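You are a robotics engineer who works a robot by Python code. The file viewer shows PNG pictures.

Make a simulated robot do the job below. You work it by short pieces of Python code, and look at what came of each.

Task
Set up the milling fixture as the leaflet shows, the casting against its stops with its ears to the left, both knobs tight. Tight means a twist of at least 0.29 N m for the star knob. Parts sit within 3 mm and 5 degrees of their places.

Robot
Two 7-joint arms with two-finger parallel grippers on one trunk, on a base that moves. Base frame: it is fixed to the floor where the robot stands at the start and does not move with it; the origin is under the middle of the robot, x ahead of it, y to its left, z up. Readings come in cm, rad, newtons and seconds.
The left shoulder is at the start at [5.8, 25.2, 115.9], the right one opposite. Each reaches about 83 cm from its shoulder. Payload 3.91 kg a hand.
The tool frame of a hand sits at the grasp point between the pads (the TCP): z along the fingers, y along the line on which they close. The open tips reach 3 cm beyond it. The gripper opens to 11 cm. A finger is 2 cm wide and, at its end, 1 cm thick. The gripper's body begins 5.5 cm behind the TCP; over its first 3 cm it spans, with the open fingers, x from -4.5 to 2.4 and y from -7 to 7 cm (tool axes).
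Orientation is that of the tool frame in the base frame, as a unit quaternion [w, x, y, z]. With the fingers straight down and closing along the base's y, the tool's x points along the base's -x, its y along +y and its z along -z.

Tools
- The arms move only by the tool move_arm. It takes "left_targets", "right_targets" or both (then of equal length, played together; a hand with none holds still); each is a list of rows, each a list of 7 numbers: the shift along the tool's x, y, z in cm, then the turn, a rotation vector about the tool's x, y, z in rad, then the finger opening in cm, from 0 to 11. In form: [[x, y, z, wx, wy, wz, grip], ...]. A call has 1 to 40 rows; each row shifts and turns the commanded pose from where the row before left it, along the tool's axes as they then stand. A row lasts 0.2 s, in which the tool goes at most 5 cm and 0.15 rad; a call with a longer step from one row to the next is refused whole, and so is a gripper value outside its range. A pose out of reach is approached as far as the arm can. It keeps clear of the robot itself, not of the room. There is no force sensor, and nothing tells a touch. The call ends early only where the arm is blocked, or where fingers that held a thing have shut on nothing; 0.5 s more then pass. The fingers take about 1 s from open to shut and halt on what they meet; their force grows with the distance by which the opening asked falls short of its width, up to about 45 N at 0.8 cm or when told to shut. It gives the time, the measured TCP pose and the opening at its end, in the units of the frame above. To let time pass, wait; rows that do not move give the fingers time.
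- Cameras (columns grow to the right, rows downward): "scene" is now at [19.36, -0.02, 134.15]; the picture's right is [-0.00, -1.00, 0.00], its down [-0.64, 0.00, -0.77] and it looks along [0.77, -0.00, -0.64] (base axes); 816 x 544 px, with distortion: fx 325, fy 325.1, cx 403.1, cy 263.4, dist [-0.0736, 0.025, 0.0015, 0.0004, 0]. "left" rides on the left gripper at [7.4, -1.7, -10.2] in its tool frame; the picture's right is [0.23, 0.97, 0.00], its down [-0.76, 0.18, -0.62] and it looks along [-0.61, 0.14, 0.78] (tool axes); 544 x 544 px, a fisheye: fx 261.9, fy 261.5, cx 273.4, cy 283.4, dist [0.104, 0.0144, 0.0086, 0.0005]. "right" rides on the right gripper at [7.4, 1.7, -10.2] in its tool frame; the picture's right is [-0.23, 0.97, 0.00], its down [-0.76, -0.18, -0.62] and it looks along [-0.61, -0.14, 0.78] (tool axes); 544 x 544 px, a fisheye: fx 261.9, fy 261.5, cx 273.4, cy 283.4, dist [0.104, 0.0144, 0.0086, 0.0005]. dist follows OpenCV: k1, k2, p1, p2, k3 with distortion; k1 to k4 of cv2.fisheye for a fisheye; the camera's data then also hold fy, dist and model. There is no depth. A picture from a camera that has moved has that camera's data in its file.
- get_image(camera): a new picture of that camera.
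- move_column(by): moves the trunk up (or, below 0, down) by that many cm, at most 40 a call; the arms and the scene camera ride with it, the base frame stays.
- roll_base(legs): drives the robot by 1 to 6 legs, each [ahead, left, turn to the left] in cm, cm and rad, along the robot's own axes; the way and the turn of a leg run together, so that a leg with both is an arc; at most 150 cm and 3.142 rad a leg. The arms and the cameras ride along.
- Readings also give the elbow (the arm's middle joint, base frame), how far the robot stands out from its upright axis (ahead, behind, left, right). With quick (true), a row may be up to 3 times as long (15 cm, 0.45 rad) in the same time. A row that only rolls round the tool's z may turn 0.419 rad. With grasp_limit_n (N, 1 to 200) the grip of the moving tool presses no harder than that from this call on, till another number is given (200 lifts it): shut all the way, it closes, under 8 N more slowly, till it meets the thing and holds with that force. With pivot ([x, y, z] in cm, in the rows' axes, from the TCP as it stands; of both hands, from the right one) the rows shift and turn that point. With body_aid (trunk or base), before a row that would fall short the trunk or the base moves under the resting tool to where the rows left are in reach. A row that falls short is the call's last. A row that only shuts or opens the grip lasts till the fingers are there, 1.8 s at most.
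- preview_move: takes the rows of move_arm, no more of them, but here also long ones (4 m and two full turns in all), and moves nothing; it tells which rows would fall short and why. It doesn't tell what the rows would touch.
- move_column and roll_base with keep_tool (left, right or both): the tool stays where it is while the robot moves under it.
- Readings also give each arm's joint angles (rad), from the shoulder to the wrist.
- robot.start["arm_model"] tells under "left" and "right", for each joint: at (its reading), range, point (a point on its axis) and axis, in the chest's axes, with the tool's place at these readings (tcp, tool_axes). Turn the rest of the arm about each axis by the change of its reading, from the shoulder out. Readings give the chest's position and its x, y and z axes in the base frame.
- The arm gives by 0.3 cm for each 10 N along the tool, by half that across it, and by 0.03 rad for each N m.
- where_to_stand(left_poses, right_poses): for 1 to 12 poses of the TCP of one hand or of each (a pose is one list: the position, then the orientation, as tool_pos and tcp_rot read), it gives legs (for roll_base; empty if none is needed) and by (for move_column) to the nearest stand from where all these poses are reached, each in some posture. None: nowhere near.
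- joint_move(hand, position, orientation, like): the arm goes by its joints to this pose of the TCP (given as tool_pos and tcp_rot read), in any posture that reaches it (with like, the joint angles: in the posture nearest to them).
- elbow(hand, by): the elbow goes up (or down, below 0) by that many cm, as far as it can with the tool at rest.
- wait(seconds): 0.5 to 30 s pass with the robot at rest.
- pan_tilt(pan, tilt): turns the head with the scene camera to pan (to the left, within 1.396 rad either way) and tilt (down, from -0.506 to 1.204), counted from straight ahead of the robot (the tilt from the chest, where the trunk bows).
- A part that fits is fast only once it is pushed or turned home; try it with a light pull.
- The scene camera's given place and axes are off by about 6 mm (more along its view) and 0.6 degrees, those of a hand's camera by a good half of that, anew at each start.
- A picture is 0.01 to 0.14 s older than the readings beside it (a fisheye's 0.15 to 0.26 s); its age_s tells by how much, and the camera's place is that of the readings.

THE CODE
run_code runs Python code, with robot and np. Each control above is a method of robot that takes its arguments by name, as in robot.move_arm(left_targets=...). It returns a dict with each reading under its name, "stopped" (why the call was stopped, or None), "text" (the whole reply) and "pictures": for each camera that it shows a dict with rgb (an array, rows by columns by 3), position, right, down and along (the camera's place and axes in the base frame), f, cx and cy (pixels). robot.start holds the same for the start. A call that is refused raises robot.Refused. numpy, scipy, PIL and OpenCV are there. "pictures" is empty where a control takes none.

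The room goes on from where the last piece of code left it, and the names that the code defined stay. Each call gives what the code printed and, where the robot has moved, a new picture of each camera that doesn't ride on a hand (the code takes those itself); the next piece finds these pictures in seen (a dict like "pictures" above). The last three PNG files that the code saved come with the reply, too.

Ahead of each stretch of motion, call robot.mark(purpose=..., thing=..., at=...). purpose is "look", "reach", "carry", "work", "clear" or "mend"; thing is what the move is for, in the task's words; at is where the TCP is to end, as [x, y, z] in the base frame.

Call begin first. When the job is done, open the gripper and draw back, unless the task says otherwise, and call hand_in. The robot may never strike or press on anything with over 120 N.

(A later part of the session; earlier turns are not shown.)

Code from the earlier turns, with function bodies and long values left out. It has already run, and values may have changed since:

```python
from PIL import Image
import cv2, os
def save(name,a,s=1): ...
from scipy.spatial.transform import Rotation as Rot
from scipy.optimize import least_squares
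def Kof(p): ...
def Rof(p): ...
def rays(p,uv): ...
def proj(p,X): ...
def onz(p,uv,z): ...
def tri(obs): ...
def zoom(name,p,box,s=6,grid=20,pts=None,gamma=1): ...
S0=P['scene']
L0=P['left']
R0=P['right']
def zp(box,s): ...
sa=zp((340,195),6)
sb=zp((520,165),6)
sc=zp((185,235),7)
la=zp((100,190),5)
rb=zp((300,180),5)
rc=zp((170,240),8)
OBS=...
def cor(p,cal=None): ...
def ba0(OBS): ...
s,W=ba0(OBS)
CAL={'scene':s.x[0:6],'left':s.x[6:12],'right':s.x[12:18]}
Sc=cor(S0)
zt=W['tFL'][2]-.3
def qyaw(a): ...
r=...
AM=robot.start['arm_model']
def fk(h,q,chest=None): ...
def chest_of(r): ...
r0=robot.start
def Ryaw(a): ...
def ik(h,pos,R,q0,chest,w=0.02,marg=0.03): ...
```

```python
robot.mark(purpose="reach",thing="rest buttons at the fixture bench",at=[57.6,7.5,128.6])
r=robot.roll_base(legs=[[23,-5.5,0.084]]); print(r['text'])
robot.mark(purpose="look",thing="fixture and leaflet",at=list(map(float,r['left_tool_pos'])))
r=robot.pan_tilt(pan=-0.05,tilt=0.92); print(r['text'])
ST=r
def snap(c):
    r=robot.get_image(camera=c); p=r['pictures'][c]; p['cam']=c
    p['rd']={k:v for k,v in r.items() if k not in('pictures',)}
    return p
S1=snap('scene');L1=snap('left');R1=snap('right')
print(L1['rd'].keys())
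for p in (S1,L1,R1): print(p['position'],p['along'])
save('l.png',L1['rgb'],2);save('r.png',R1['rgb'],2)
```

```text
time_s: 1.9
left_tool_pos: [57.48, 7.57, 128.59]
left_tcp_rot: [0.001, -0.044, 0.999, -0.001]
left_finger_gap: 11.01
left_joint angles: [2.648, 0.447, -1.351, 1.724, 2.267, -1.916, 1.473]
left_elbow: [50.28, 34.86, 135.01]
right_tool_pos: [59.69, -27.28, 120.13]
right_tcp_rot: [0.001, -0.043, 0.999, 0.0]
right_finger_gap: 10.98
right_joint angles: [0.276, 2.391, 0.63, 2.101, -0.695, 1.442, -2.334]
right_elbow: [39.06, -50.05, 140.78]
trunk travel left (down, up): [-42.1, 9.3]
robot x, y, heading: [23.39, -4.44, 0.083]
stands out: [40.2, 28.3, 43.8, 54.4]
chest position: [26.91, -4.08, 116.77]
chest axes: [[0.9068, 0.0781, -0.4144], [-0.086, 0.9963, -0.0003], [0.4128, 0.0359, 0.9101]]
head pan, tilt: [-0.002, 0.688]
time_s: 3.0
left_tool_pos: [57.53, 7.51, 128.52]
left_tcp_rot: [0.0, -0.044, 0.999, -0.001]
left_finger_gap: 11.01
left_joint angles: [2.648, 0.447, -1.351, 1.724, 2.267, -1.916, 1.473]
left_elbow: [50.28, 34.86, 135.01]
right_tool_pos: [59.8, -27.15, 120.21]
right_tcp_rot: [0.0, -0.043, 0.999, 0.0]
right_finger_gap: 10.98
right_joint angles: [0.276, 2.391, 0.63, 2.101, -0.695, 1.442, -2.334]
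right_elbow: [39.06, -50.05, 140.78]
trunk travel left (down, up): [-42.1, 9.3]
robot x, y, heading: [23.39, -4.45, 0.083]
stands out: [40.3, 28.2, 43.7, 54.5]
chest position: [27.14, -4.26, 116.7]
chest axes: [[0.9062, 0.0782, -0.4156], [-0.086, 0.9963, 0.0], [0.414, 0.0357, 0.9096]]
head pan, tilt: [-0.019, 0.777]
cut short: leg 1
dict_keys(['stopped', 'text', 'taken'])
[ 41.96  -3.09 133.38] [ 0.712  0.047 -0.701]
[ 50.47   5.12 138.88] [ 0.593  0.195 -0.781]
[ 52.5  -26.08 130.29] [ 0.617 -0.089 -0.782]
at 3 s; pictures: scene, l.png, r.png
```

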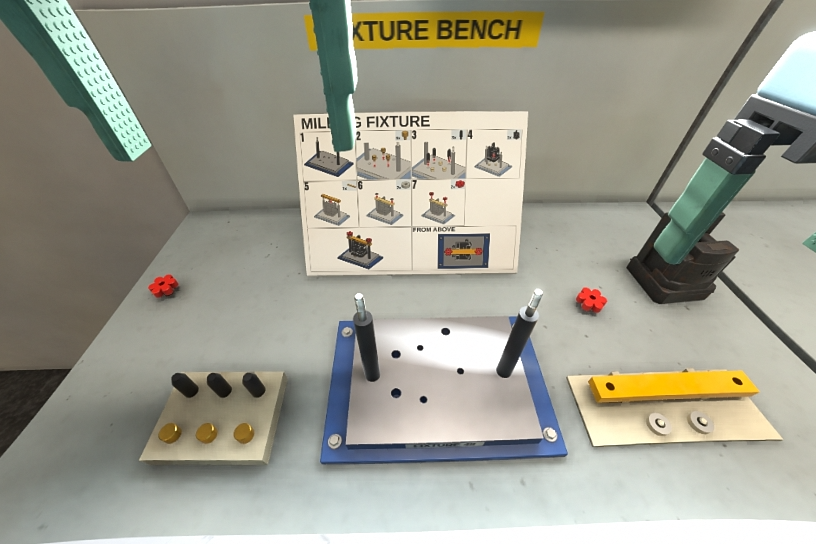

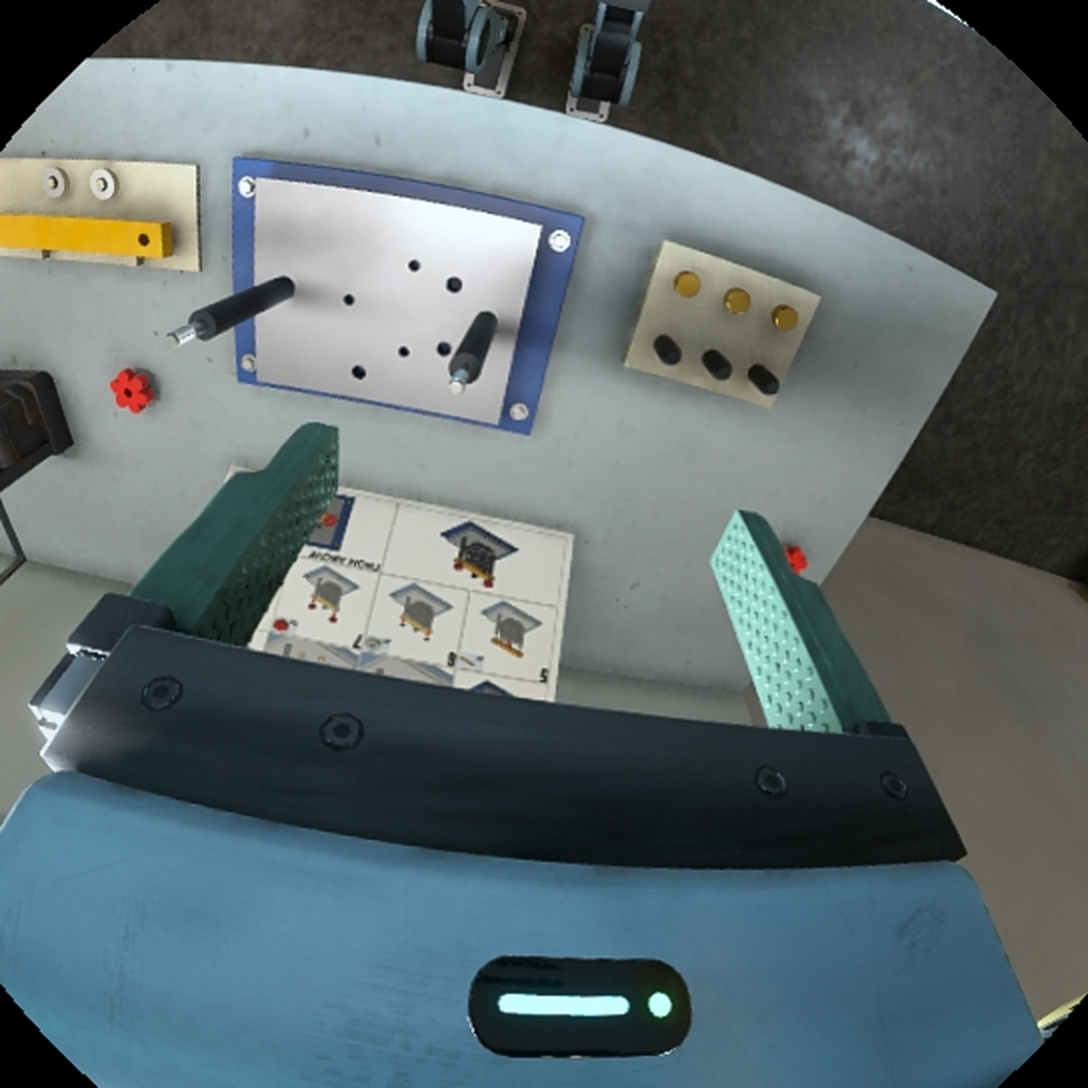

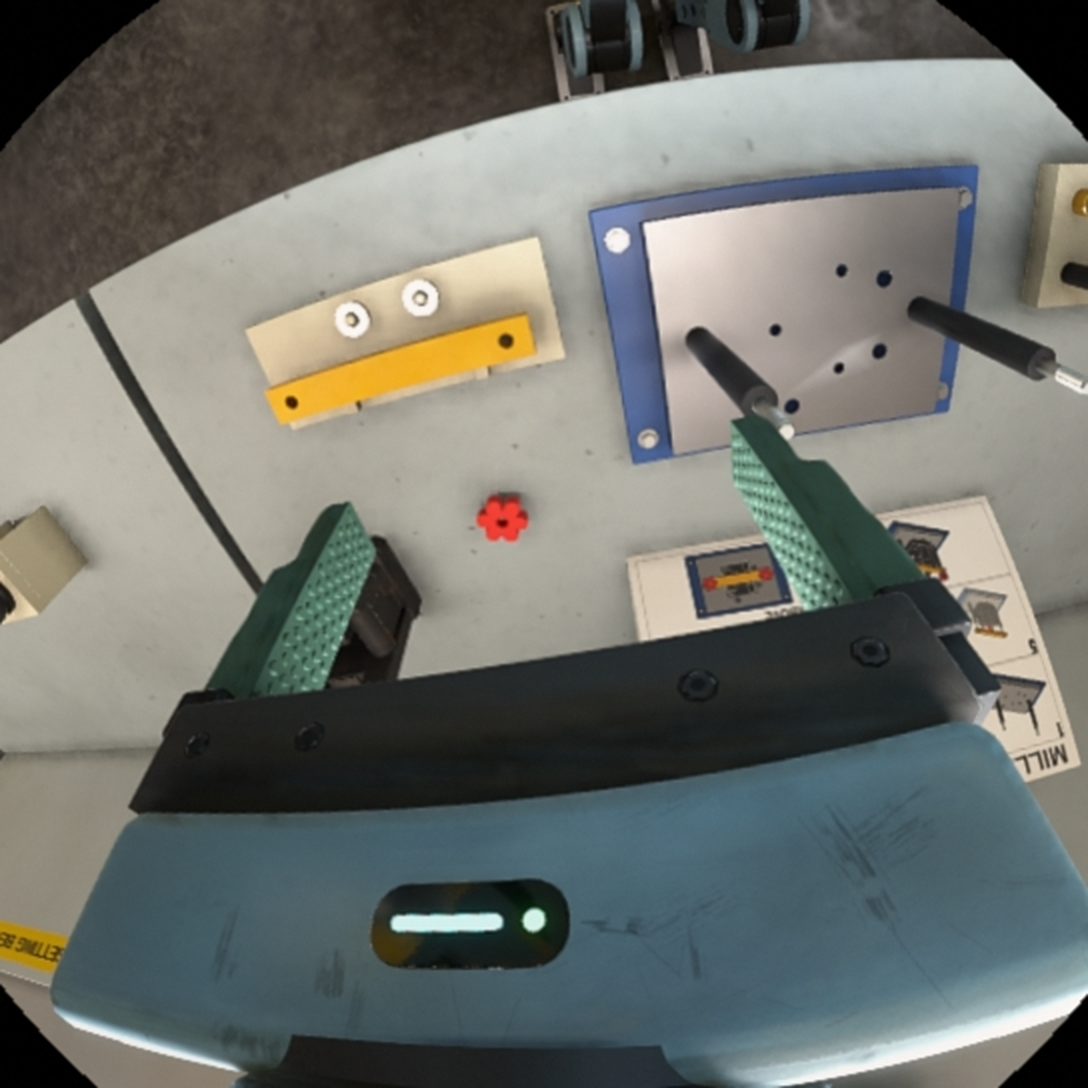

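```python
print(L1['rd'])
ims=[snap('scene')['rgb'].astype(float) for _ in range(6)]
S1['rgb']=np.mean(ims,0).round().astype(np.uint8)
zoom('a.png',S1,(295,120,415,230),10,grid=0)
zoom('b.png',S1,(405,120,525,230),10,grid=0)
zoom('c.png',S1,(325,220,505,280),9,grid=0,gamma=.7)
```

```text
{'stopped': None, 'text': 'taken', 'taken': ''}
at 3 s; pictures: a.png, b.png, c.png
```

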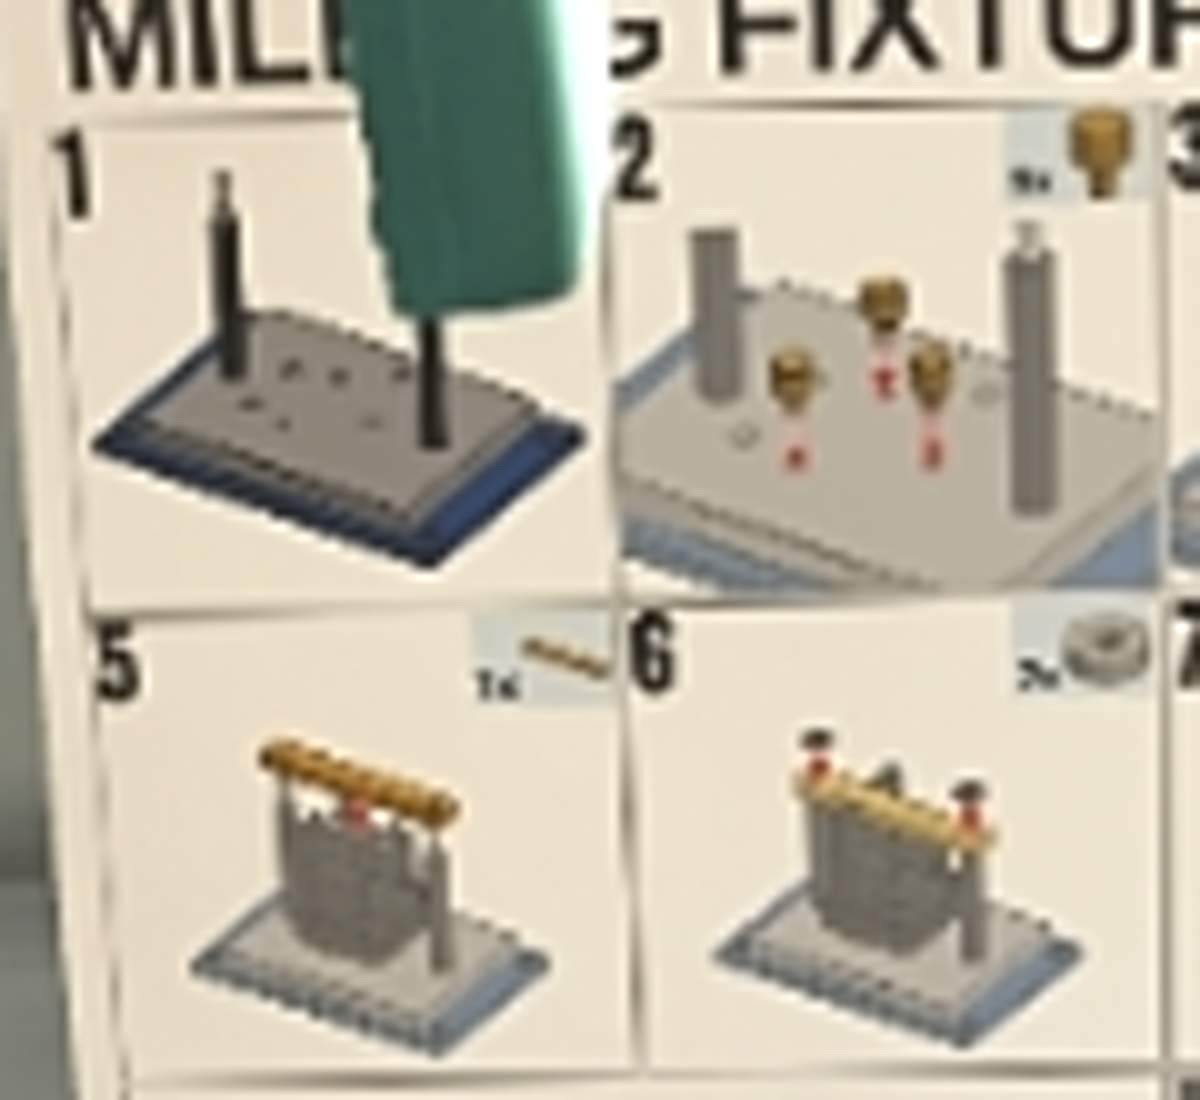

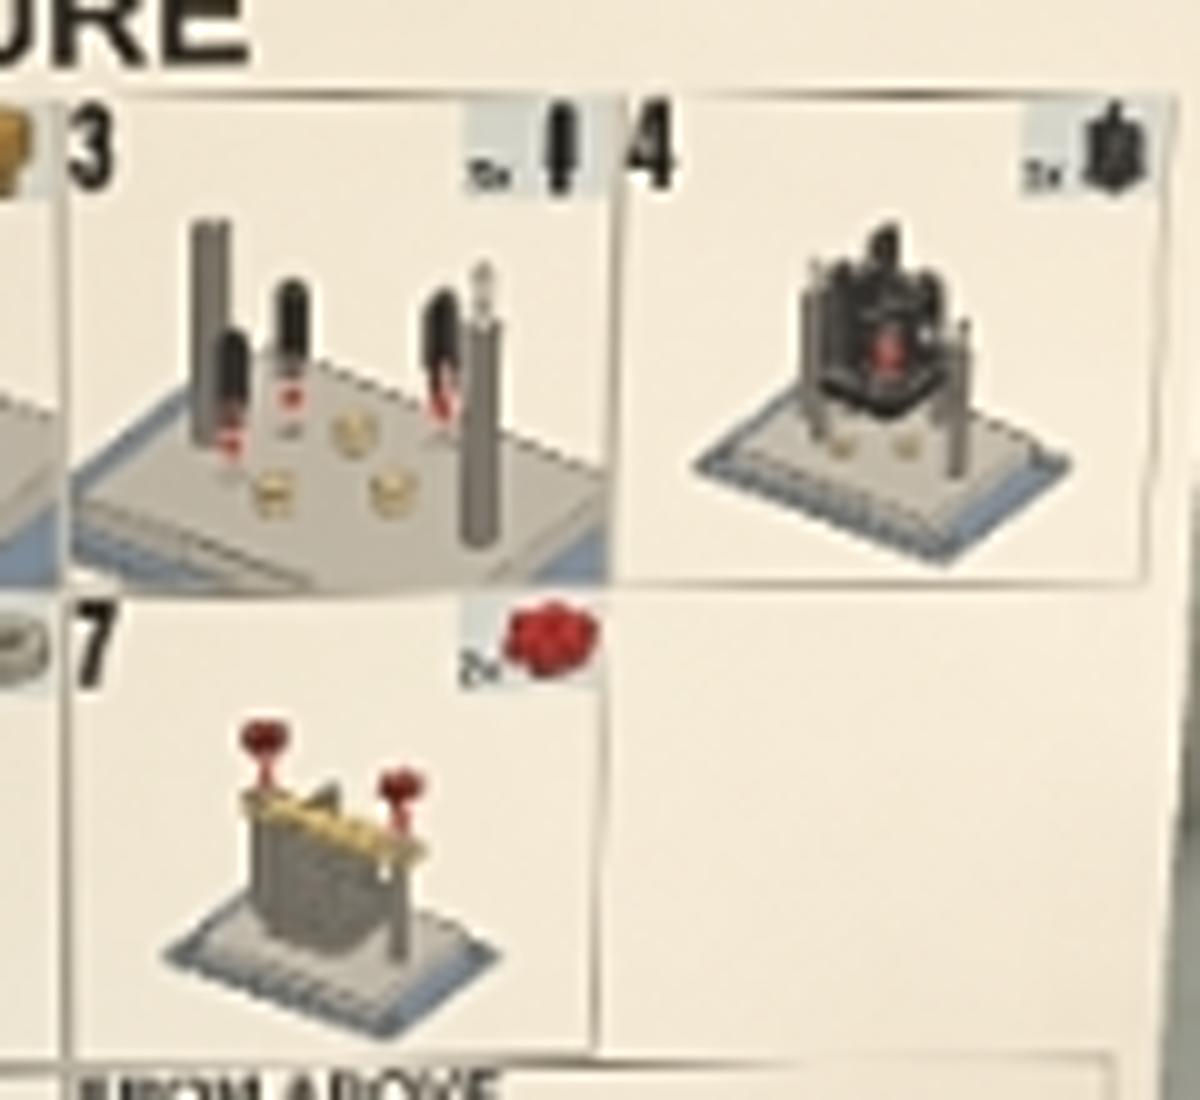

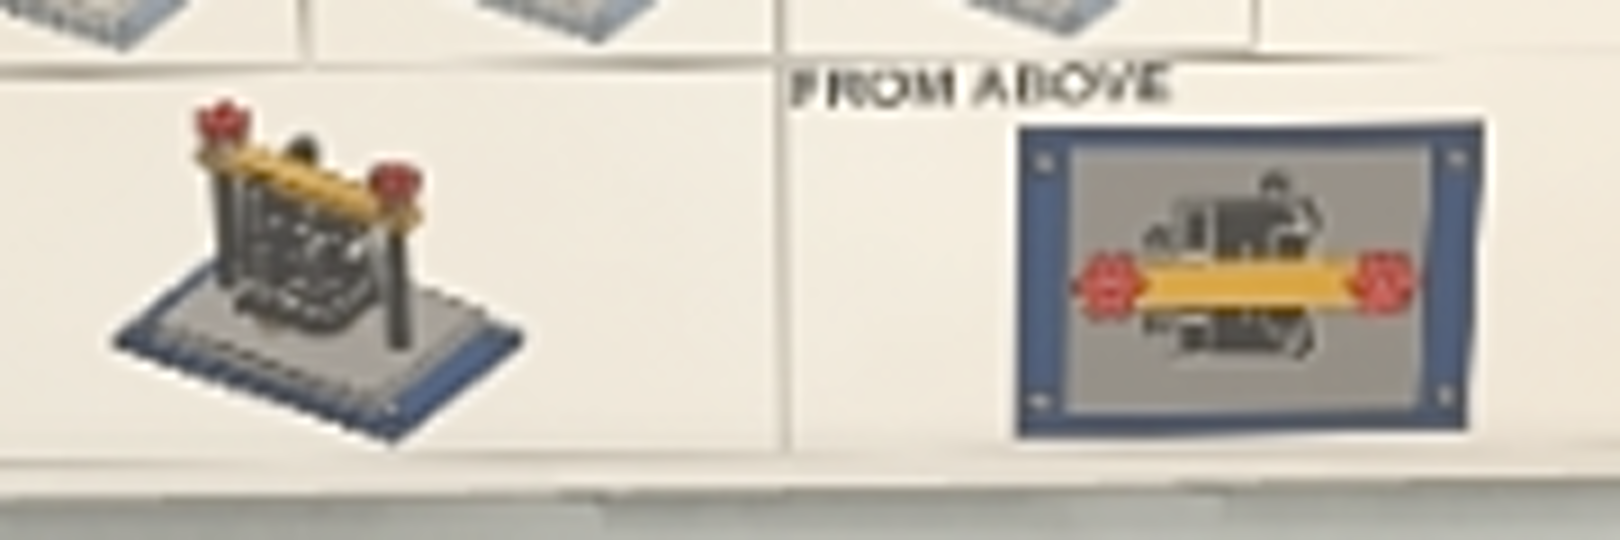

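```python
zoom('a.png',S1,(130,270,580,475),3)
zoom('b.png',L1,(70,70,420,230),4)
zoom('c.png',R1,(110,70,544,290),3)
def gray(p): return cv2.cvtColor(p['rgb'],cv2.COLOR_RGB2GRAY).astype(float)
from scipy.ndimage import map_coordinates, gaussian_filter, label
def blob(p,uv,r=8):
    g=gray(p); uv=np.array(uv,float)
    for it in range(3):
        x0,y0=int(round(uv[0]))-r,int(round(uv[1]))-r
        c=g[y0:y0+2*r+1,x0:x0+2*r+1]
        Y,X=np.mgrid[:2*r+1,:2*r+1]; rr=np.hypot(X-r,Y-r)
        bg=np.median(c[rr>r-1.5]); lo=np.percentile(c[rr<=r],4)
        w=np.clip(((bg-c)/(bg-lo)-.15)/.45,0,1)*(rr<=r)
        uv=np.array([x0+(w*X).sum()/w.sum(),y0+(w*Y).sum()/w.sum()])
    return uv,np.sqrt(w.sum()/np.pi)
for p in (S1,L1,R1):
    for k in ['hA','hB','hC','HA','HB','HC']:
        u0=proj(cor(p),W[k])[0]; print(p['cam'],k,u0,*blob(p,u0,8))
```

```text
scene hA [422.737 400.071] [423.035 399.108] 3.715174688958014
scene hB [419.417 348.829] [419.654 347.397] 3.1261518558038084
scene hC [459.93  371.436] [459.983 370.767] 3.4173962031056253
scene HA [395.507 393.99 ] [395.609 392.654] 5.05091055754257
scene HB [395.007 355.326] [395.536 353.875] 4.464326779525722
scene HC [445.21  332.185] [445.127 330.696] 4.24697132505537
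left hA [207.933 130.692] [206.591 132.41 ] 2.954339994764861
left hB [202.612 172.902] [201.403 175.425] 2.7177826780740384
left hC [175.107 147.801] [173.977 149.49 ] 2.8030449674738205
left HA [227.58  139.586] [226.572 142.041] 4.030232812936753
left HB [222.748 171.49 ] [225.298 175.912] 5.3578745229574105
left HC [179.855 183.499] [178.922 185.809] 3.4161125222227233
right hA [420.839 133.118] [420.355 134.832] 3.1027970582080755
right hB [420.506 181.157] [419.018 183.697] 2.686820135990582
right hC [387.491 163.247] [387.293 164.584] 3.087836360318762
right HA [442.779 136.507] [441.617 138.973] 4.147127346138037
right HB [440.871 172.647] [439.3   175.109] 3.7613957080046823
right HC [396.188 200.88 ] [394.962 202.703] 3.959036990866349
at 3 s; pictures: a.png, b.png, c.png
```

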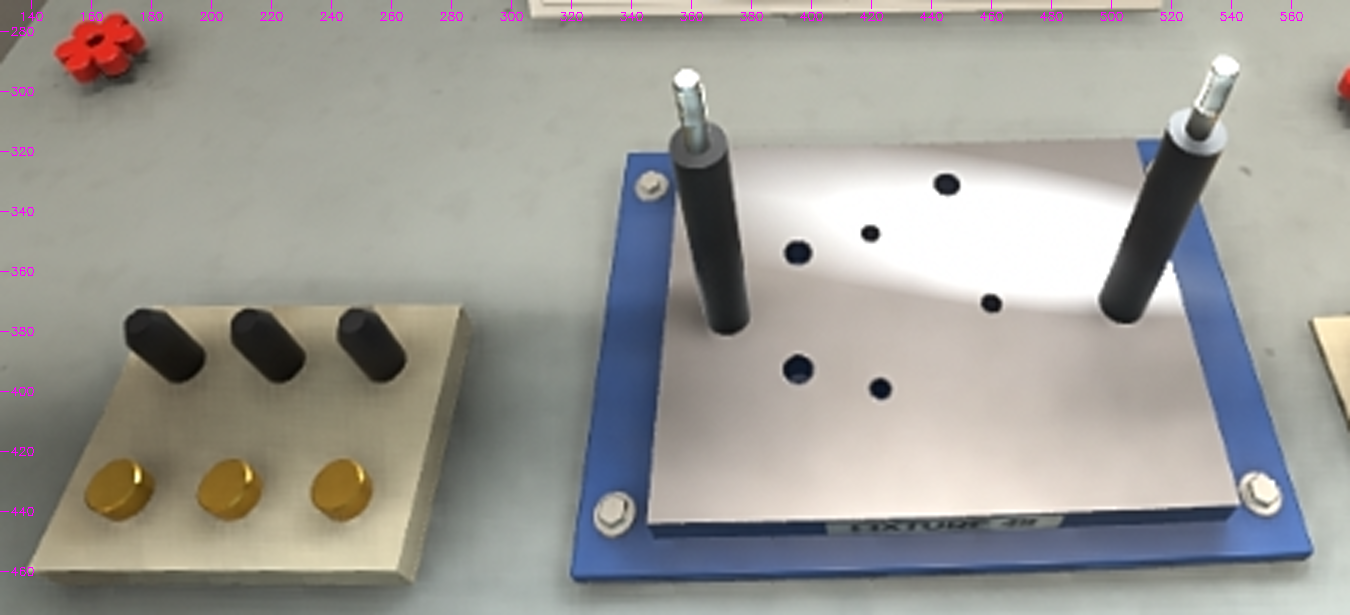

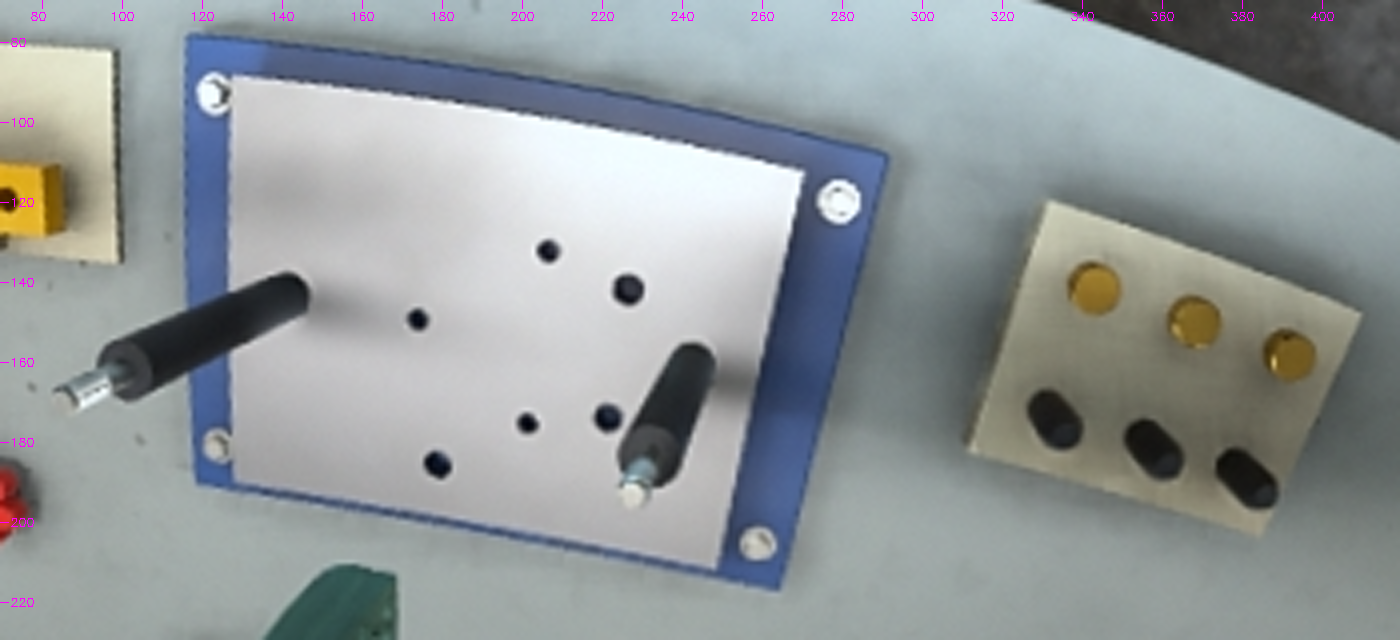

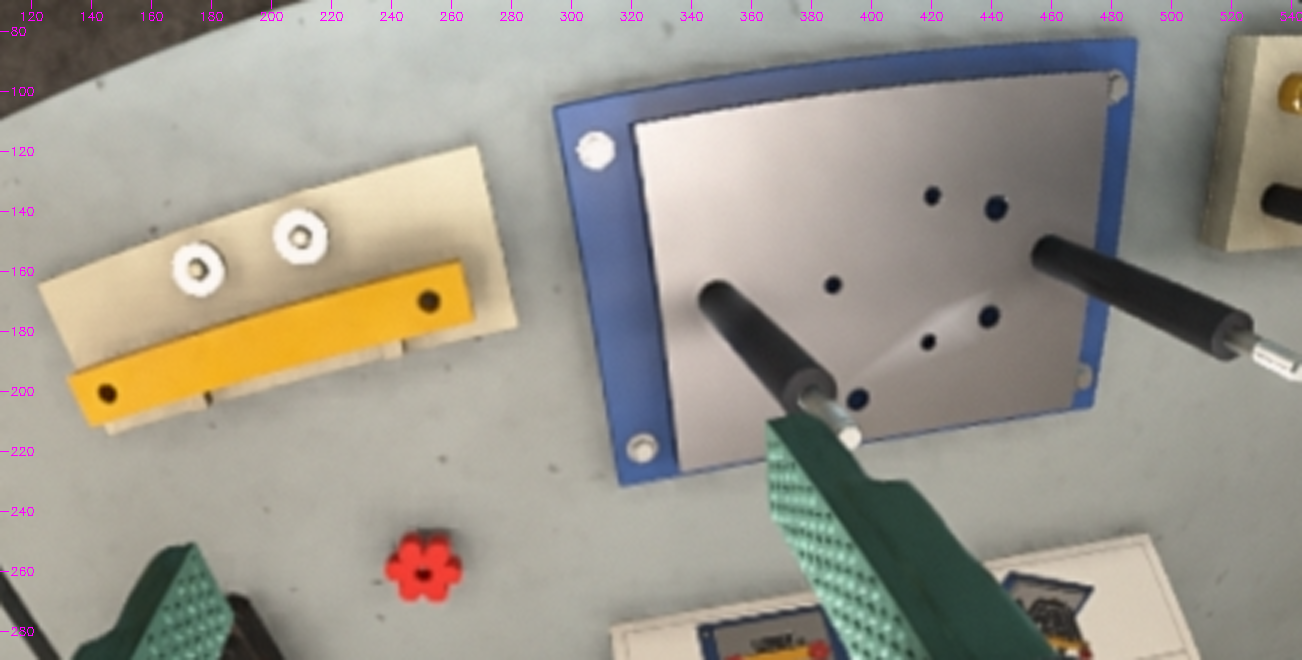

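```python
s1=zp((130,270),3); l1=zp((70,70),4); r1=zp((110,70),3)
def add(k,*o): OBS.setdefault(k,[]).extend(o)
for p in (S1,L1,R1):
    for k in ['hA','hB','hC','HA','HB','HC']:
        u0=proj(cor(p),W[k])[0]
        add(k,(p,l1(608,417) if (p is L1 and k=='HB') else blob(p,u0,8)[0]))
add('pFL',(S1,s1(648,524)),(L1,l1(805,173)))
add('pFR',(S1,s1(1239,505)),(L1,l1(232,76)),(R1,r1(635,124)))
add('pBL',(L1,l1(716,569)),(R1,r1(1071,408)))
add('pBR',(S1,s1(1136,141)),(L1,l1(234,481)),(R1,r1(681,471)))
add('bFL',(S1,s1(571,577)),(L1,l1(890,155)),(R1,r1(1137,39)))
add('bFR',(S1,s1(1313,552)),(L1,l1(187,34)),(R1,r1(553,106)))
add('bBL',(S1,s1(628,153)),(L1,l1(779,591)),(R1,r1(1093,406)))
add('bBR',(L1,l1(195,485)),(R1,r1(621,487)))
add('studL',(S1,s1(686,78)),(L1,l1(633,494)))
add('studR',(S1,s1(1226,66)),(L1,l1(66,398)),(R1,r1(850,437)))
add('shL',(S1,s1(698,145)),(L1,l1(648,457)),(R1,r1(1233,337)))
add('shR',(S1,s1(1197,132)),(L1,l1(126,369)),(R1,r1(810,392)))
add('btn1',(S1,s1(338,486)),(L1,l1(1096,290)))
add('btn2',(S1,s1(225,486)),(L1,l1(1197,324)))
add('btn3',(S1,s1(114,486)),(L1,l1(1292,357)))
add('pin1',(S1,s1(354,321)),(L1,l1(1067,434)))
add('pin2',(S1,s1(246,321)),(L1,l1(1168,465)))
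add('pin3',(S1,s1(140,321)),(L1,l1(1264,494)))
add('kFR',(S1,s1(398,571)),(L1,l1(1049,200)),(R1,r1(1257,36)))
add('kFL',(S1,s1(27,570)),(L1,l1(1362,314)))
add('kBR',(S1,s1(461,306)),(L1,l1(970,452)),(R1,r1(1229,250)))
add('knobL',(S1,s1(95,41)))
add('barL',(R1,r1(428,301)),(S1,blob(S1,(610,385))[0]),(L1,blob(L1,(71.5,119.5),6)[0]))
add('barR',(R1,r1(107,393)),(S1,blob(S1,(737,381))[0]))
add('w1',(R1,r1(300,238)))
add('w2',(R1,r1(196,270)))
add('tFL',(R1,r1(477,145)));add('tBL',(R1,r1(518,326)))
add('knobR',(S0,sb(176,481)),(R1,r1(423,574)))
from scipy.sparse import lil_matrix
PLATE=['hA','hB','hC','HA','HB','HC','pFL','pFR','pBL','pBR']
def cam_apply(p,c,d):
    R=Rof(p); q={k:v for k,v in p.items()}
    q['position']=np.array(p['position'])+R@c[:3]+d[:3]
    R2=cv2.Rodrigues(np.array(d[3:],float))[0]@R@cv2.Rodrigues(np.array(c[3:],float))[0]
    q['right'],q['down'],q['along']=R2.T
    return q
def cor(p): return cam_apply(p,CAL[p['cam']],p.get('d',np.zeros(6)))
def ba(verbose=True):
    global W,CAL
    ks=[k for k in OBS if len(OBS[k])>1]; ims={}
    for i,k in enumerate(ks):
        for p,uv in OBS[k]: ims.setdefault(id(p),(p,[],[])); ims[id(p)][1].append(i); ims[id(p)][2].append(uv)
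    ims=list(ims.values()); n=len(ims); ci={'scene':0,'left':6,'right':12}
    X0=np.array([W[k] if k in W else tri([(cor(p),u) for p,u in OBS[k]])[0] for k in ks])
    pl=[ks.index(k) for k in PLATE]
    def f(v):
        D=v[18:18+6*n].reshape(n,6); X=v[18+6*n:].reshape(-1,3); r=[]
        for (p,ii,uv),d in zip(ims,D):
            o=ci[p['cam']]; r.append(((proj(cam_apply(p,v[o:o+6],d),X[ii])-np.array(uv))/.35).ravel())
        r+=[v[0:3]/[.4,.4,.7],v[3:6]/.007,v[6:9]/.25,v[9:12]/.004,v[12:15]/.25,v[15:18]/.004,(D[:,:3]/.07).ravel(),(D[:,3:]/.0012).ravel(),(X[pl,2]-X[pl,2].mean())/.02]
        return np.concatenate(r)
    v0=np.r_[CAL['scene'],CAL['left'],CAL['right'],np.concatenate([p.get('d',np.zeros(6)) for p,_,_ in ims]),X0.ravel()]
    s=least_squares(f,v0,loss='soft_l1',f_scale=2,x_scale='jac',max_nfev=25)
    v=s.x; CAL={c:v[o:o+6] for c,o in ci.items()}
    for (p,_,_),d in zip(ims,v[18:18+6*n].reshape(n,6)): p['d']=d
    W.update(zip(ks,v[18+6*n:].reshape(-1,3)))
    sd=np.sqrt(np.diag(np.linalg.inv(s.jac.T@s.jac)))
    print('rms',np.sqrt(np.mean(s.fun**2))); print(np.c_[v[:18].reshape(3,6),sd[:18].reshape(3,6)])
    if verbose:
        for p,_,_ in ims: print(p['cam'],p['d'])
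        for k in ks: print(k,W[k],np.round([np.linalg.norm(proj(cor(p),W[k])[0]-u) for p,u in OBS[k]],1))
ba()
```

```text
rms 0.5735950242913029
[[-0.011  0.362 -0.832 -0.005 -0.004  0.009  0.183  0.204  0.217  0.002  0.003  0.002]
 [ 0.077 -0.068  0.331 -0.002 -0.003 -0.003  0.178  0.188  0.214  0.002  0.002  0.002]
 [-0.077  0.318 -0.193 -0.     0.002  0.001  0.194  0.203  0.21   0.002  0.002  0.002]]
scene [-0.02   0.004  0.012 -0.     0.     0.   ]
left [ 0.017 -0.005  0.069 -0.    -0.001  0.   ]
scene [ 0.007 -0.003 -0.016  0.    -0.    -0.   ]
left [-0.01   0.012 -0.101  0.     0.001 -0.   ]
right [-0.005 -0.002  0.016 -0.     0.     0.   ]
right [ 0.011 -0.006  0.008  0.    -0.    -0.   ]
hA [59.387 -4.305 89.591] [0.1 0.1 0.1 0.2 0.1]
hB [67.384 -3.642 89.594] [0.1 0.2 0.2 0.2 0.1]
hC [63.856 -9.582 89.595] [0.1 0.2 0.3 0.2 0.2 0.1]
HA [60.086 -0.511 89.593] [0.  0.4 0.3 0.1 0.1]
HB [66.055 -0.019 89.594] [0.2 0.1 0.1 0.3 0.1]
HC [70.57  -7.629 89.592] [0.2 0.4 0.3 0.4 0.1 0.4]
pFL [53.044  5.346 89.59 ] [0.4 0.3 0.6 0.6 0.4]
pFR [ 55.101 -19.62   89.587] [0.5 0.2 0.5 0.4 0.4 0.1]
bFL [51.332  8.671 87.189] [0.2 0.5 0.5 0.1 0.2 0.3]
bFR [ 53.954 -23.194  87.355] [0.1 0.6 0.2 0.2 0.2 0.4]
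studL [ 62.531   3.16  107.416] [0.3 0.3 0.2 0.1]
shL [ 62.573   3.133 103.435] [0.5 0.4 0.2 0.5 0.5]
btn1 [53.448 18.963 89.73 ] [0.5 0.3 0.7 0.2 0.2]
btn2 [53.022 23.947 89.749] [0.3 0.2 0.4 0.2 0.1]
btn3 [52.57  28.862 89.87 ] [0.1 0.1 0.1 0.1]
pin1 [59.381 19.401 93.033] [0.3 0.1 0.3 0.2 0.5]
pin2 [58.986 24.389 93.039] [0.2 0.1 0.2 0.2 0.1]
pin3 [58.532 29.302 93.102] [0.3 0.2 0.4 0.3]
kFR [50.684 15.688 88.486] [0.1 0.3 0.4 0.1 0.4 0.4]
kFL [49.4   31.725 88.505] [0.2 0.1 0.1 0.2]
kBR [62.546 16.732 88.688] [0.5 0.4 0.2 0.6 0.4 0.3]
knobL [78.513 46.565 88.747] [0.2 0.3 0.1]
barL [ 62.36  -30.767  89.677] [0.2 0.1 0.2 0.1 0.2]
barR [ 63.896 -49.747  89.745] [0.1 0.2 0.2 0.1]
w1 [ 58.285 -37.025  87.715] [0.2 0.3 0.1]
w2 [ 58.768 -43.055  87.727] [0.  0.2 0.1]
tFL [ 55.31  -27.229  86.659] [0.3 0.2 0.1]
tBL [ 65.14  -26.434  86.91 ] [0.1 0.3 0.1]
pBL [72.003  6.855 89.593] [0.1 0.1]
pBR [ 73.983 -18.112  89.594] [0.4 0.3 0.4]
bBL [73.105 10.426 87.379] [0.2 0.2 0.4]
bBR [ 75.759 -21.383  87.526] [0.2 0.1]
studR [ 64.073 -15.8   107.392] [0.4 0.8 0.2]
shR [ 64.059 -15.826 103.521] [0.3 0.2 0.5]
knobR [ 79.359 -34.331  89.063] [0.2 0.1]
at 3 s; pictures: none, as the robot has not moved
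```

```python
YAW=0.0808
def Rz(a): return Rot.from_euler('z',a).as_matrix()
def fixO(): 
    o=(W['shL']+W['shR']+W['studL']+W['studR'])/4; o[2]=W['hA'][2]; return o
FO=fixO()
def toF(X): return (np.array(X)-FO)@Rz(YAW)
def frF(x): return FO+np.array(x)@Rz(YAW).T
for k in W: print(k,np.round(toF(W[k]),2))
def qR(q): return Rot.from_quat([q[1],q[2],q[3],q[0]]).as_matrix()
for p,h,rr in ((L0,'left',r0),(L1,'left',ST),(R0,'right',r0),(R1,'right',ST)):
    Rt=qR(rr[h+'_tcp_rot']); print(h,Rt.T@(p['position']-rr[h+'_tool_pos']),(Rt.T@Rof(p)).T.ravel())
zoom('a.png',S1,(630,20,816,280),5)
zoom('b.png',S0,(640,70,816,320),5)
zoom('c.png',S0,(0,0,400,220),3)
```

```text
hA [-3.75  2.34  0.  ]
hB [4.28 2.35 0.  ]
hC [ 0.28 -3.28  0.  ]
HA [-2.74  6.06  0.  ]
HB [3.25 6.07 0.  ]
HC [ 7.13 -1.88  0.  ]
pFL [-9.29 12.47 -0.  ]
pFR [ -9.25 -12.58  -0.  ]
bFL [-10.73  15.92  -2.4 ]
bFR [-10.69 -16.05  -2.24]
studL [-0.01  9.52 17.83]
shL [ 0.03  9.5  13.84]
btn1 [-7.79 26.01  0.14]
btn2 [-7.81 31.01  0.16]
btn3 [-7.86 35.95  0.28]
pin1 [-1.84 25.97  3.44]
pin2 [-1.83 30.97  3.45]
pin3 [-1.89 35.9   3.51]
kFR [-10.81  22.97  -1.11]
kFL [-10.79  39.06  -1.09]
kBR [ 1.1  23.05 -0.9 ]
knobL [19.42 51.5  -0.84]
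barL [ -2.92 -24.28   0.09]
barR [ -2.92 -43.32   0.15]
w1 [ -7.49 -30.19  -1.88]
w2 [ -7.49 -36.24  -1.86]
tFL [ -9.66 -20.18  -2.93]
tBL [  0.2  -20.18  -2.68]
pBL [ 9.73 12.44  0.  ]
pBR [  9.69 -12.6    0.  ]
bBL [11.12 15.91 -2.21]
bBR [ 11.19 -16.01  -2.06]
studR [-0.  -9.5 17.8]
shR [-0.02 -9.52 13.93]
knobR [ 13.74 -29.2   -0.53]
left [  7.393  -1.735 -10.047] [ 0.226  0.974 -0.002 -0.762  0.176 -0.623 -0.606  0.143  0.782]
left [  7.244  -1.781 -10.356] [ 0.227  0.974 -0.002 -0.761  0.177 -0.625 -0.608  0.143  0.781]
right [  7.317   1.685 -10.31 ] [-0.229  0.973 -0.001 -0.762 -0.18  -0.622 -0.606 -0.142  0.783]
right [  7.181   1.693 -10.08 ] [-0.228  0.974 -0.    -0.761 -0.179 -0.623 -0.607 -0.142  0.782]
at 3 s; pictures: a.png, b.png, c.png
```

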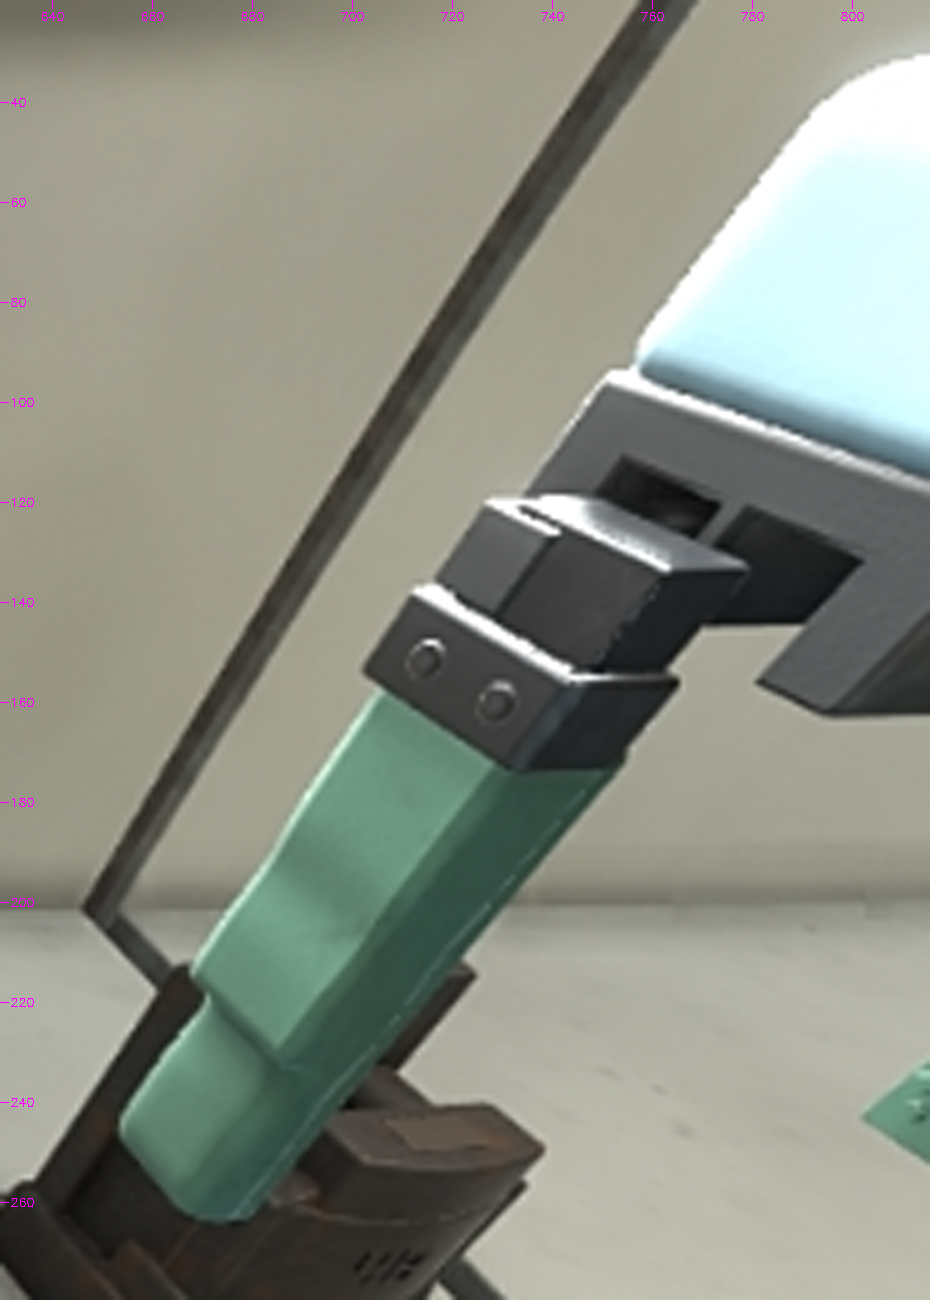

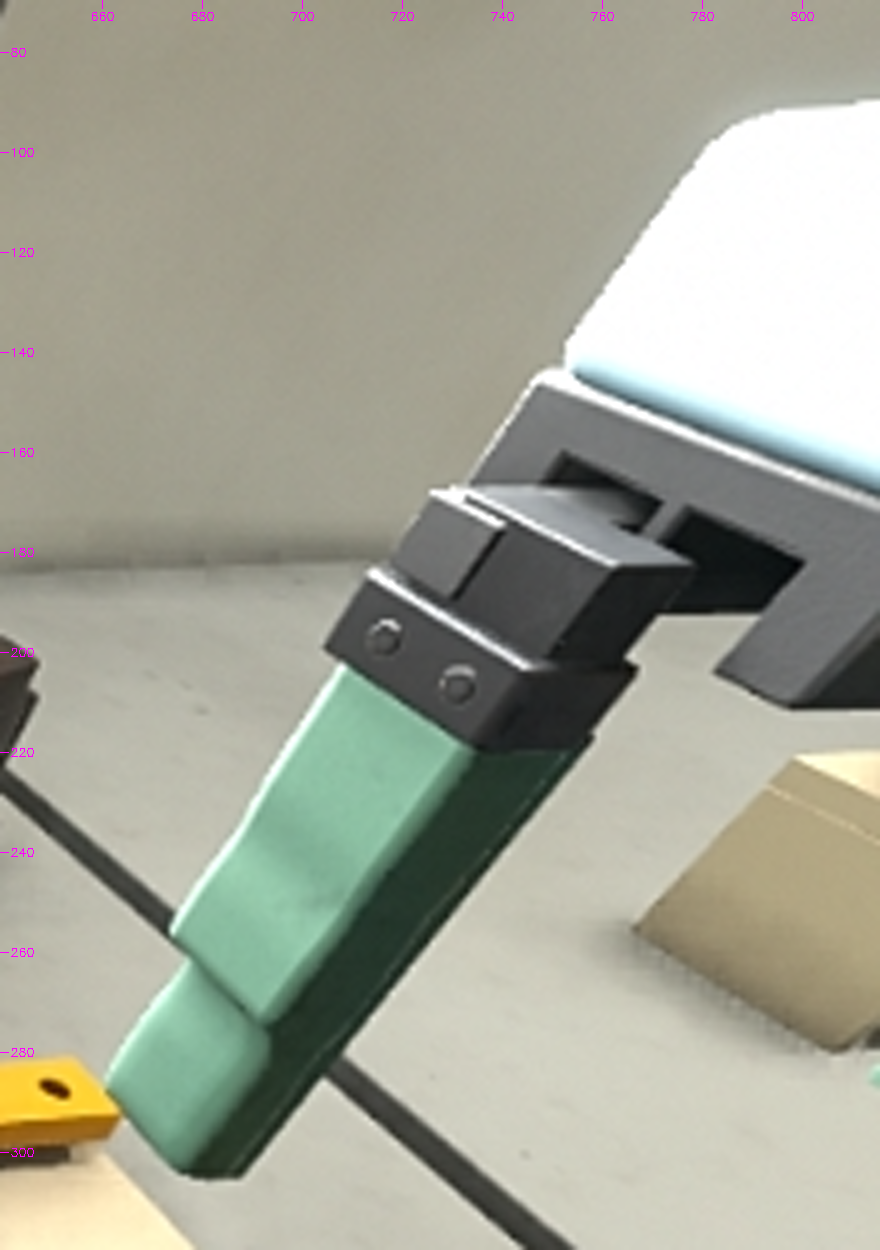

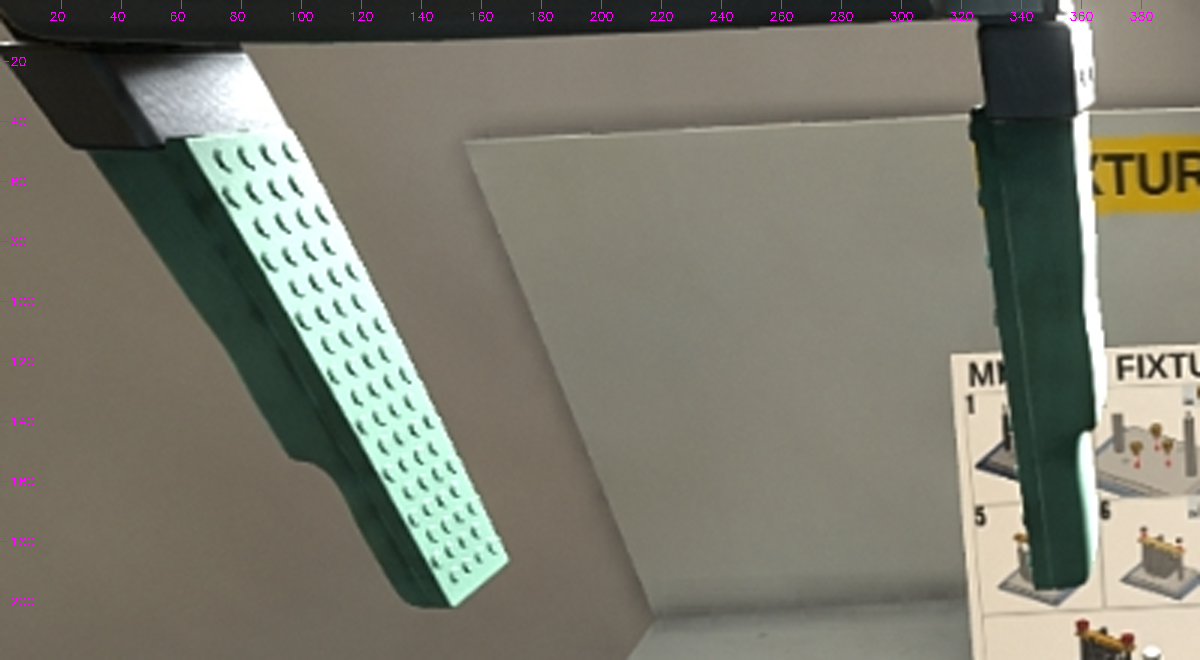

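```python
def tile(name,items,s=10,grid=10,gamma=1):
    out=[]
    for it in items:
        p,box=it[:2]; pts=it[2] if len(it)>2 else None
        zoom('_t.jpg',p,box,s,grid,pts,gamma); out.append(np.array(Image.open('_t.jpg')))
    H=max(o.shape[0] for o in out)
    Image.fromarray(np.hstack([np.pad(o,((0,H-o.shape[0]),(0,0),(0,0))) for o in out])).save(name)
tile('a.png',[(L1,(145,200,185,260)),(L0,(145,200,185,260)),(L1,(345,240,385,300))])
tile('b.png',[(R1,(160,235,200,295)),(R0,(160,235,200,295)),(R1,(350,195,390,255))])
```

```text
at 3 s; pictures: a.png, b.png
```

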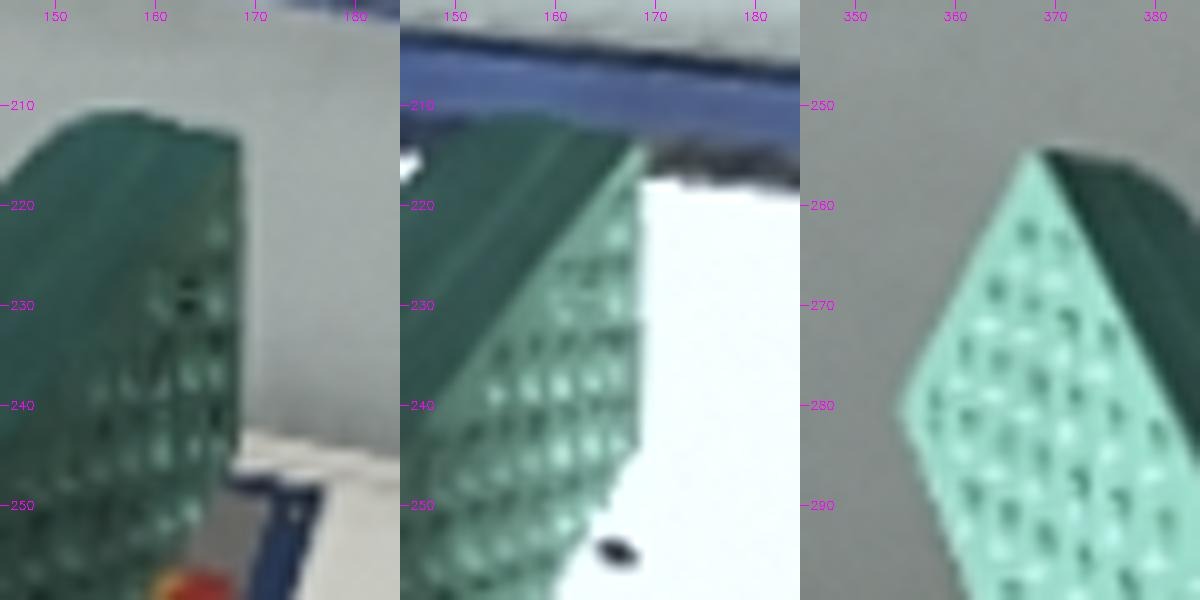

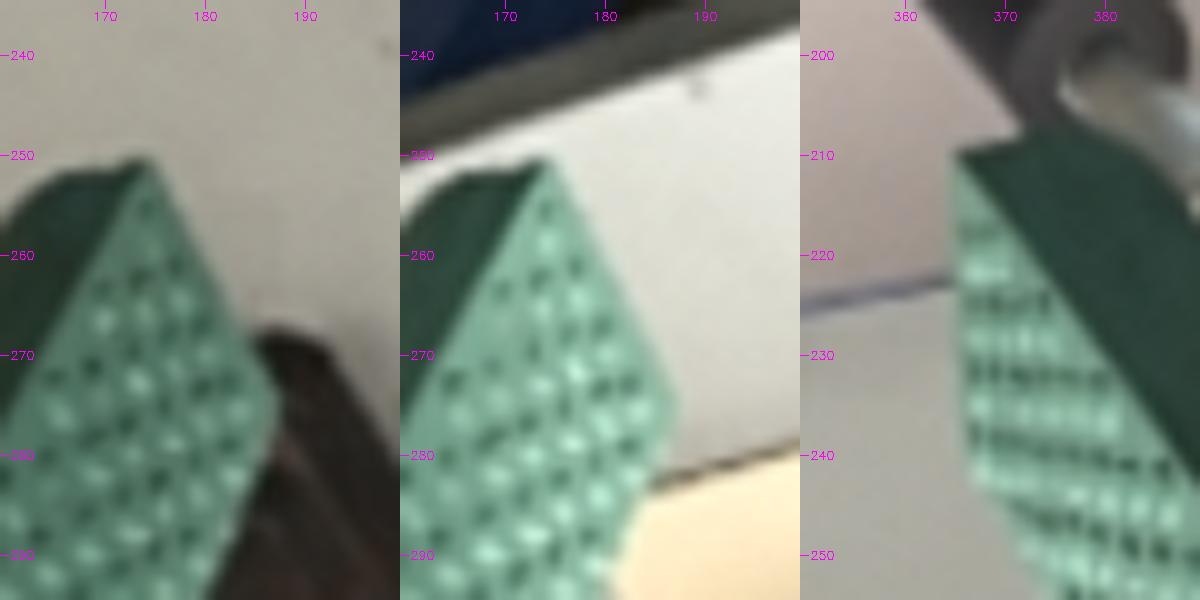

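```python
def orth(R): u,s,vt=np.linalg.svd(R); return u@vt
RN={'left':orth(np.array([[.2275,.974,0],[-.7615,.178,-.623],[-.6068,.1422,.782]]).T),'right':orth(np.array([[-.2275,.974,0],[-.7615,-.178,-.623],[-.6068,-.1422,.782]]).T)}
TN={'left':np.array([7.35,-1.72,-10.2]),'right':np.array([7.35,1.72,-10.2])}
def toolcam(h,t=None):
    p=dict(L1 if h=='left' else R1); p.pop('d',None); p['position']=TN[h]; p['right'],p['down'],p['along']=RN[h].T
    q=cor(p)
    if t is not None: q['position']=np.array(t)
    return q
PADS={'left':[(168.7,213.2),(168.4,244.3),(367.9,254.2),(354.2,280.6)],'right':[(174.4,250.0),(187.7,275.2),(364.7,209.6),(366.2,242.5)]}
for h in PADS:
    tc=toolcam(h); print(h,tc['position'])
    X=lambda w:np.array([[w,-5.5,3],[-w,-5.5,3],[w,5.5,3],[-w,5.5,3]])
    print(proj(tc,X(1))-PADS[h])
    s=least_squares(lambda v:(proj(toolcam(h,v[:3]),X(v[3]))-PADS[h]).ravel(),np.r_[tc['position'],1]); print(s.x,s.fun)
    print(onz(tc,PADS[h],3))
def onplane(p,uv,ax,val):
    d=rays(p,uv); o=np.array(p['position']); return o+d*((val-o[ax])/d[:,ax])[:,None]
print(onplane(toolcam('left'),np.array([(133,627),(45,762),(905,738),(967,853),(65,772),(960,865),(0,840),(1040,1030)])/2,0,2.4))
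def inframe(p,pos,R):
    q=dict(p); q['position']=R.T@(np.array(p['position'])-pos); q['right'],q['down'],q['along']=(R.T@Rof(p)).T; return q
sq=inframe(cor(S1),np.array([59.75,-27.2,120.15]),qR(ST['right_tcp_rot']))
z=zp((630,20),5)
print(onplane(sq,[z(608,372),z(828,715),z(757,684),z(640,355),z(830,90),z(900,55)],1,5.6))
print(onplane(sq,[z(120,1135),z(195,1215),z(192,968),z(280,1068),z(365,668),z(510,768),z(488,500),z(668,572)],1,7))
sq=inframe(cor(S0),np.array(r0['left_tool_pos']),qR(r0['left_tcp_rot']))
z=zp((0,0),3)
print(onplane(sq,[z(454,607),z(509,560),z(186,139),z(292,130)],1,5.5),onplane(sq,[z(1033,587),z(1088,583),z(1092,430),z(972,110)],0,1))
```

```text
left [ 7.218 -1.61  -9.899]
[[ 8.446 -5.001]
 [ 7.814 -4.354]
 [ 0.245 -5.641]
 [ 0.565 -5.601]]
[ 7.203 -1.373 -9.208  0.962] [-0.043 -0.151  0.038  0.205 -0.12   0.122  0.131 -0.177]
[[ 0.616 -5.967  3.   ]
 [-1.395 -5.972  3.   ]
 [ 0.635  5.656  3.   ]
 [-1.424  5.65   3.   ]]
right [  7.242   1.616 -10.549]
[[ 7.905 -6.364]
 [ 7.266 -5.624]
 [ 1.833 -4.974]
 [ 1.537 -6.99 ]]
[ 7.206  1.922 -9.877  1.002] [-0.036 -0.037  0.258  1.095  0.019  0.044 -0.195 -1.018]
[[ 0.711 -6.192  3.   ]
 [-1.307 -6.172  3.   ]
 [ 0.717  5.38   3.   ]
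 [-1.47   5.391  3.   ]]
[[  2.4    -5.452  -6.27 ]
 [  2.4    -5.382  -8.095]
 [  2.4     4.93   -6.2  ]
 [  2.4     5.058  -8.013]
 [  2.4    -5.125  -8.131]
 [  2.4     4.818  -8.163]
 [  2.4    -5.342  -8.9  ]
 [  2.4     4.99  -10.157]]
[[ -2.074   5.6    -7.976]
 [  2.36    5.6    -6.077]
 [  1.612   5.6    -6.052]
 [ -1.871   5.6    -8.202]
 [ -2.007   5.6   -10.482]
 [ -1.65    5.6   -10.771]]
[[-0.237  7.     1.88 ]
 [ 1.522  7.     1.788]
 [-0.827  7.    -0.689]
 [ 1.189  7.    -0.567]
 [-1.179  7.    -4.918]
 [ 1.179  7.    -4.88 ]
 [-1.075  7.    -6.963]
 [ 1.19   7.    -7.071]]
[[ 0.795  5.5    2.852]
 [-1.155  5.5    2.836]
 [ 0.818  5.5   -4.707]
 [-1.126  5.5   -4.688]] [[ 1.    -5.837  2.654]
 [ 1.    -6.852  2.594]
 [ 1.    -7.163 -0.214]
 [ 1.    -5.868 -4.753]]
at 3 s; pictures: none, as the robot has not moved
```

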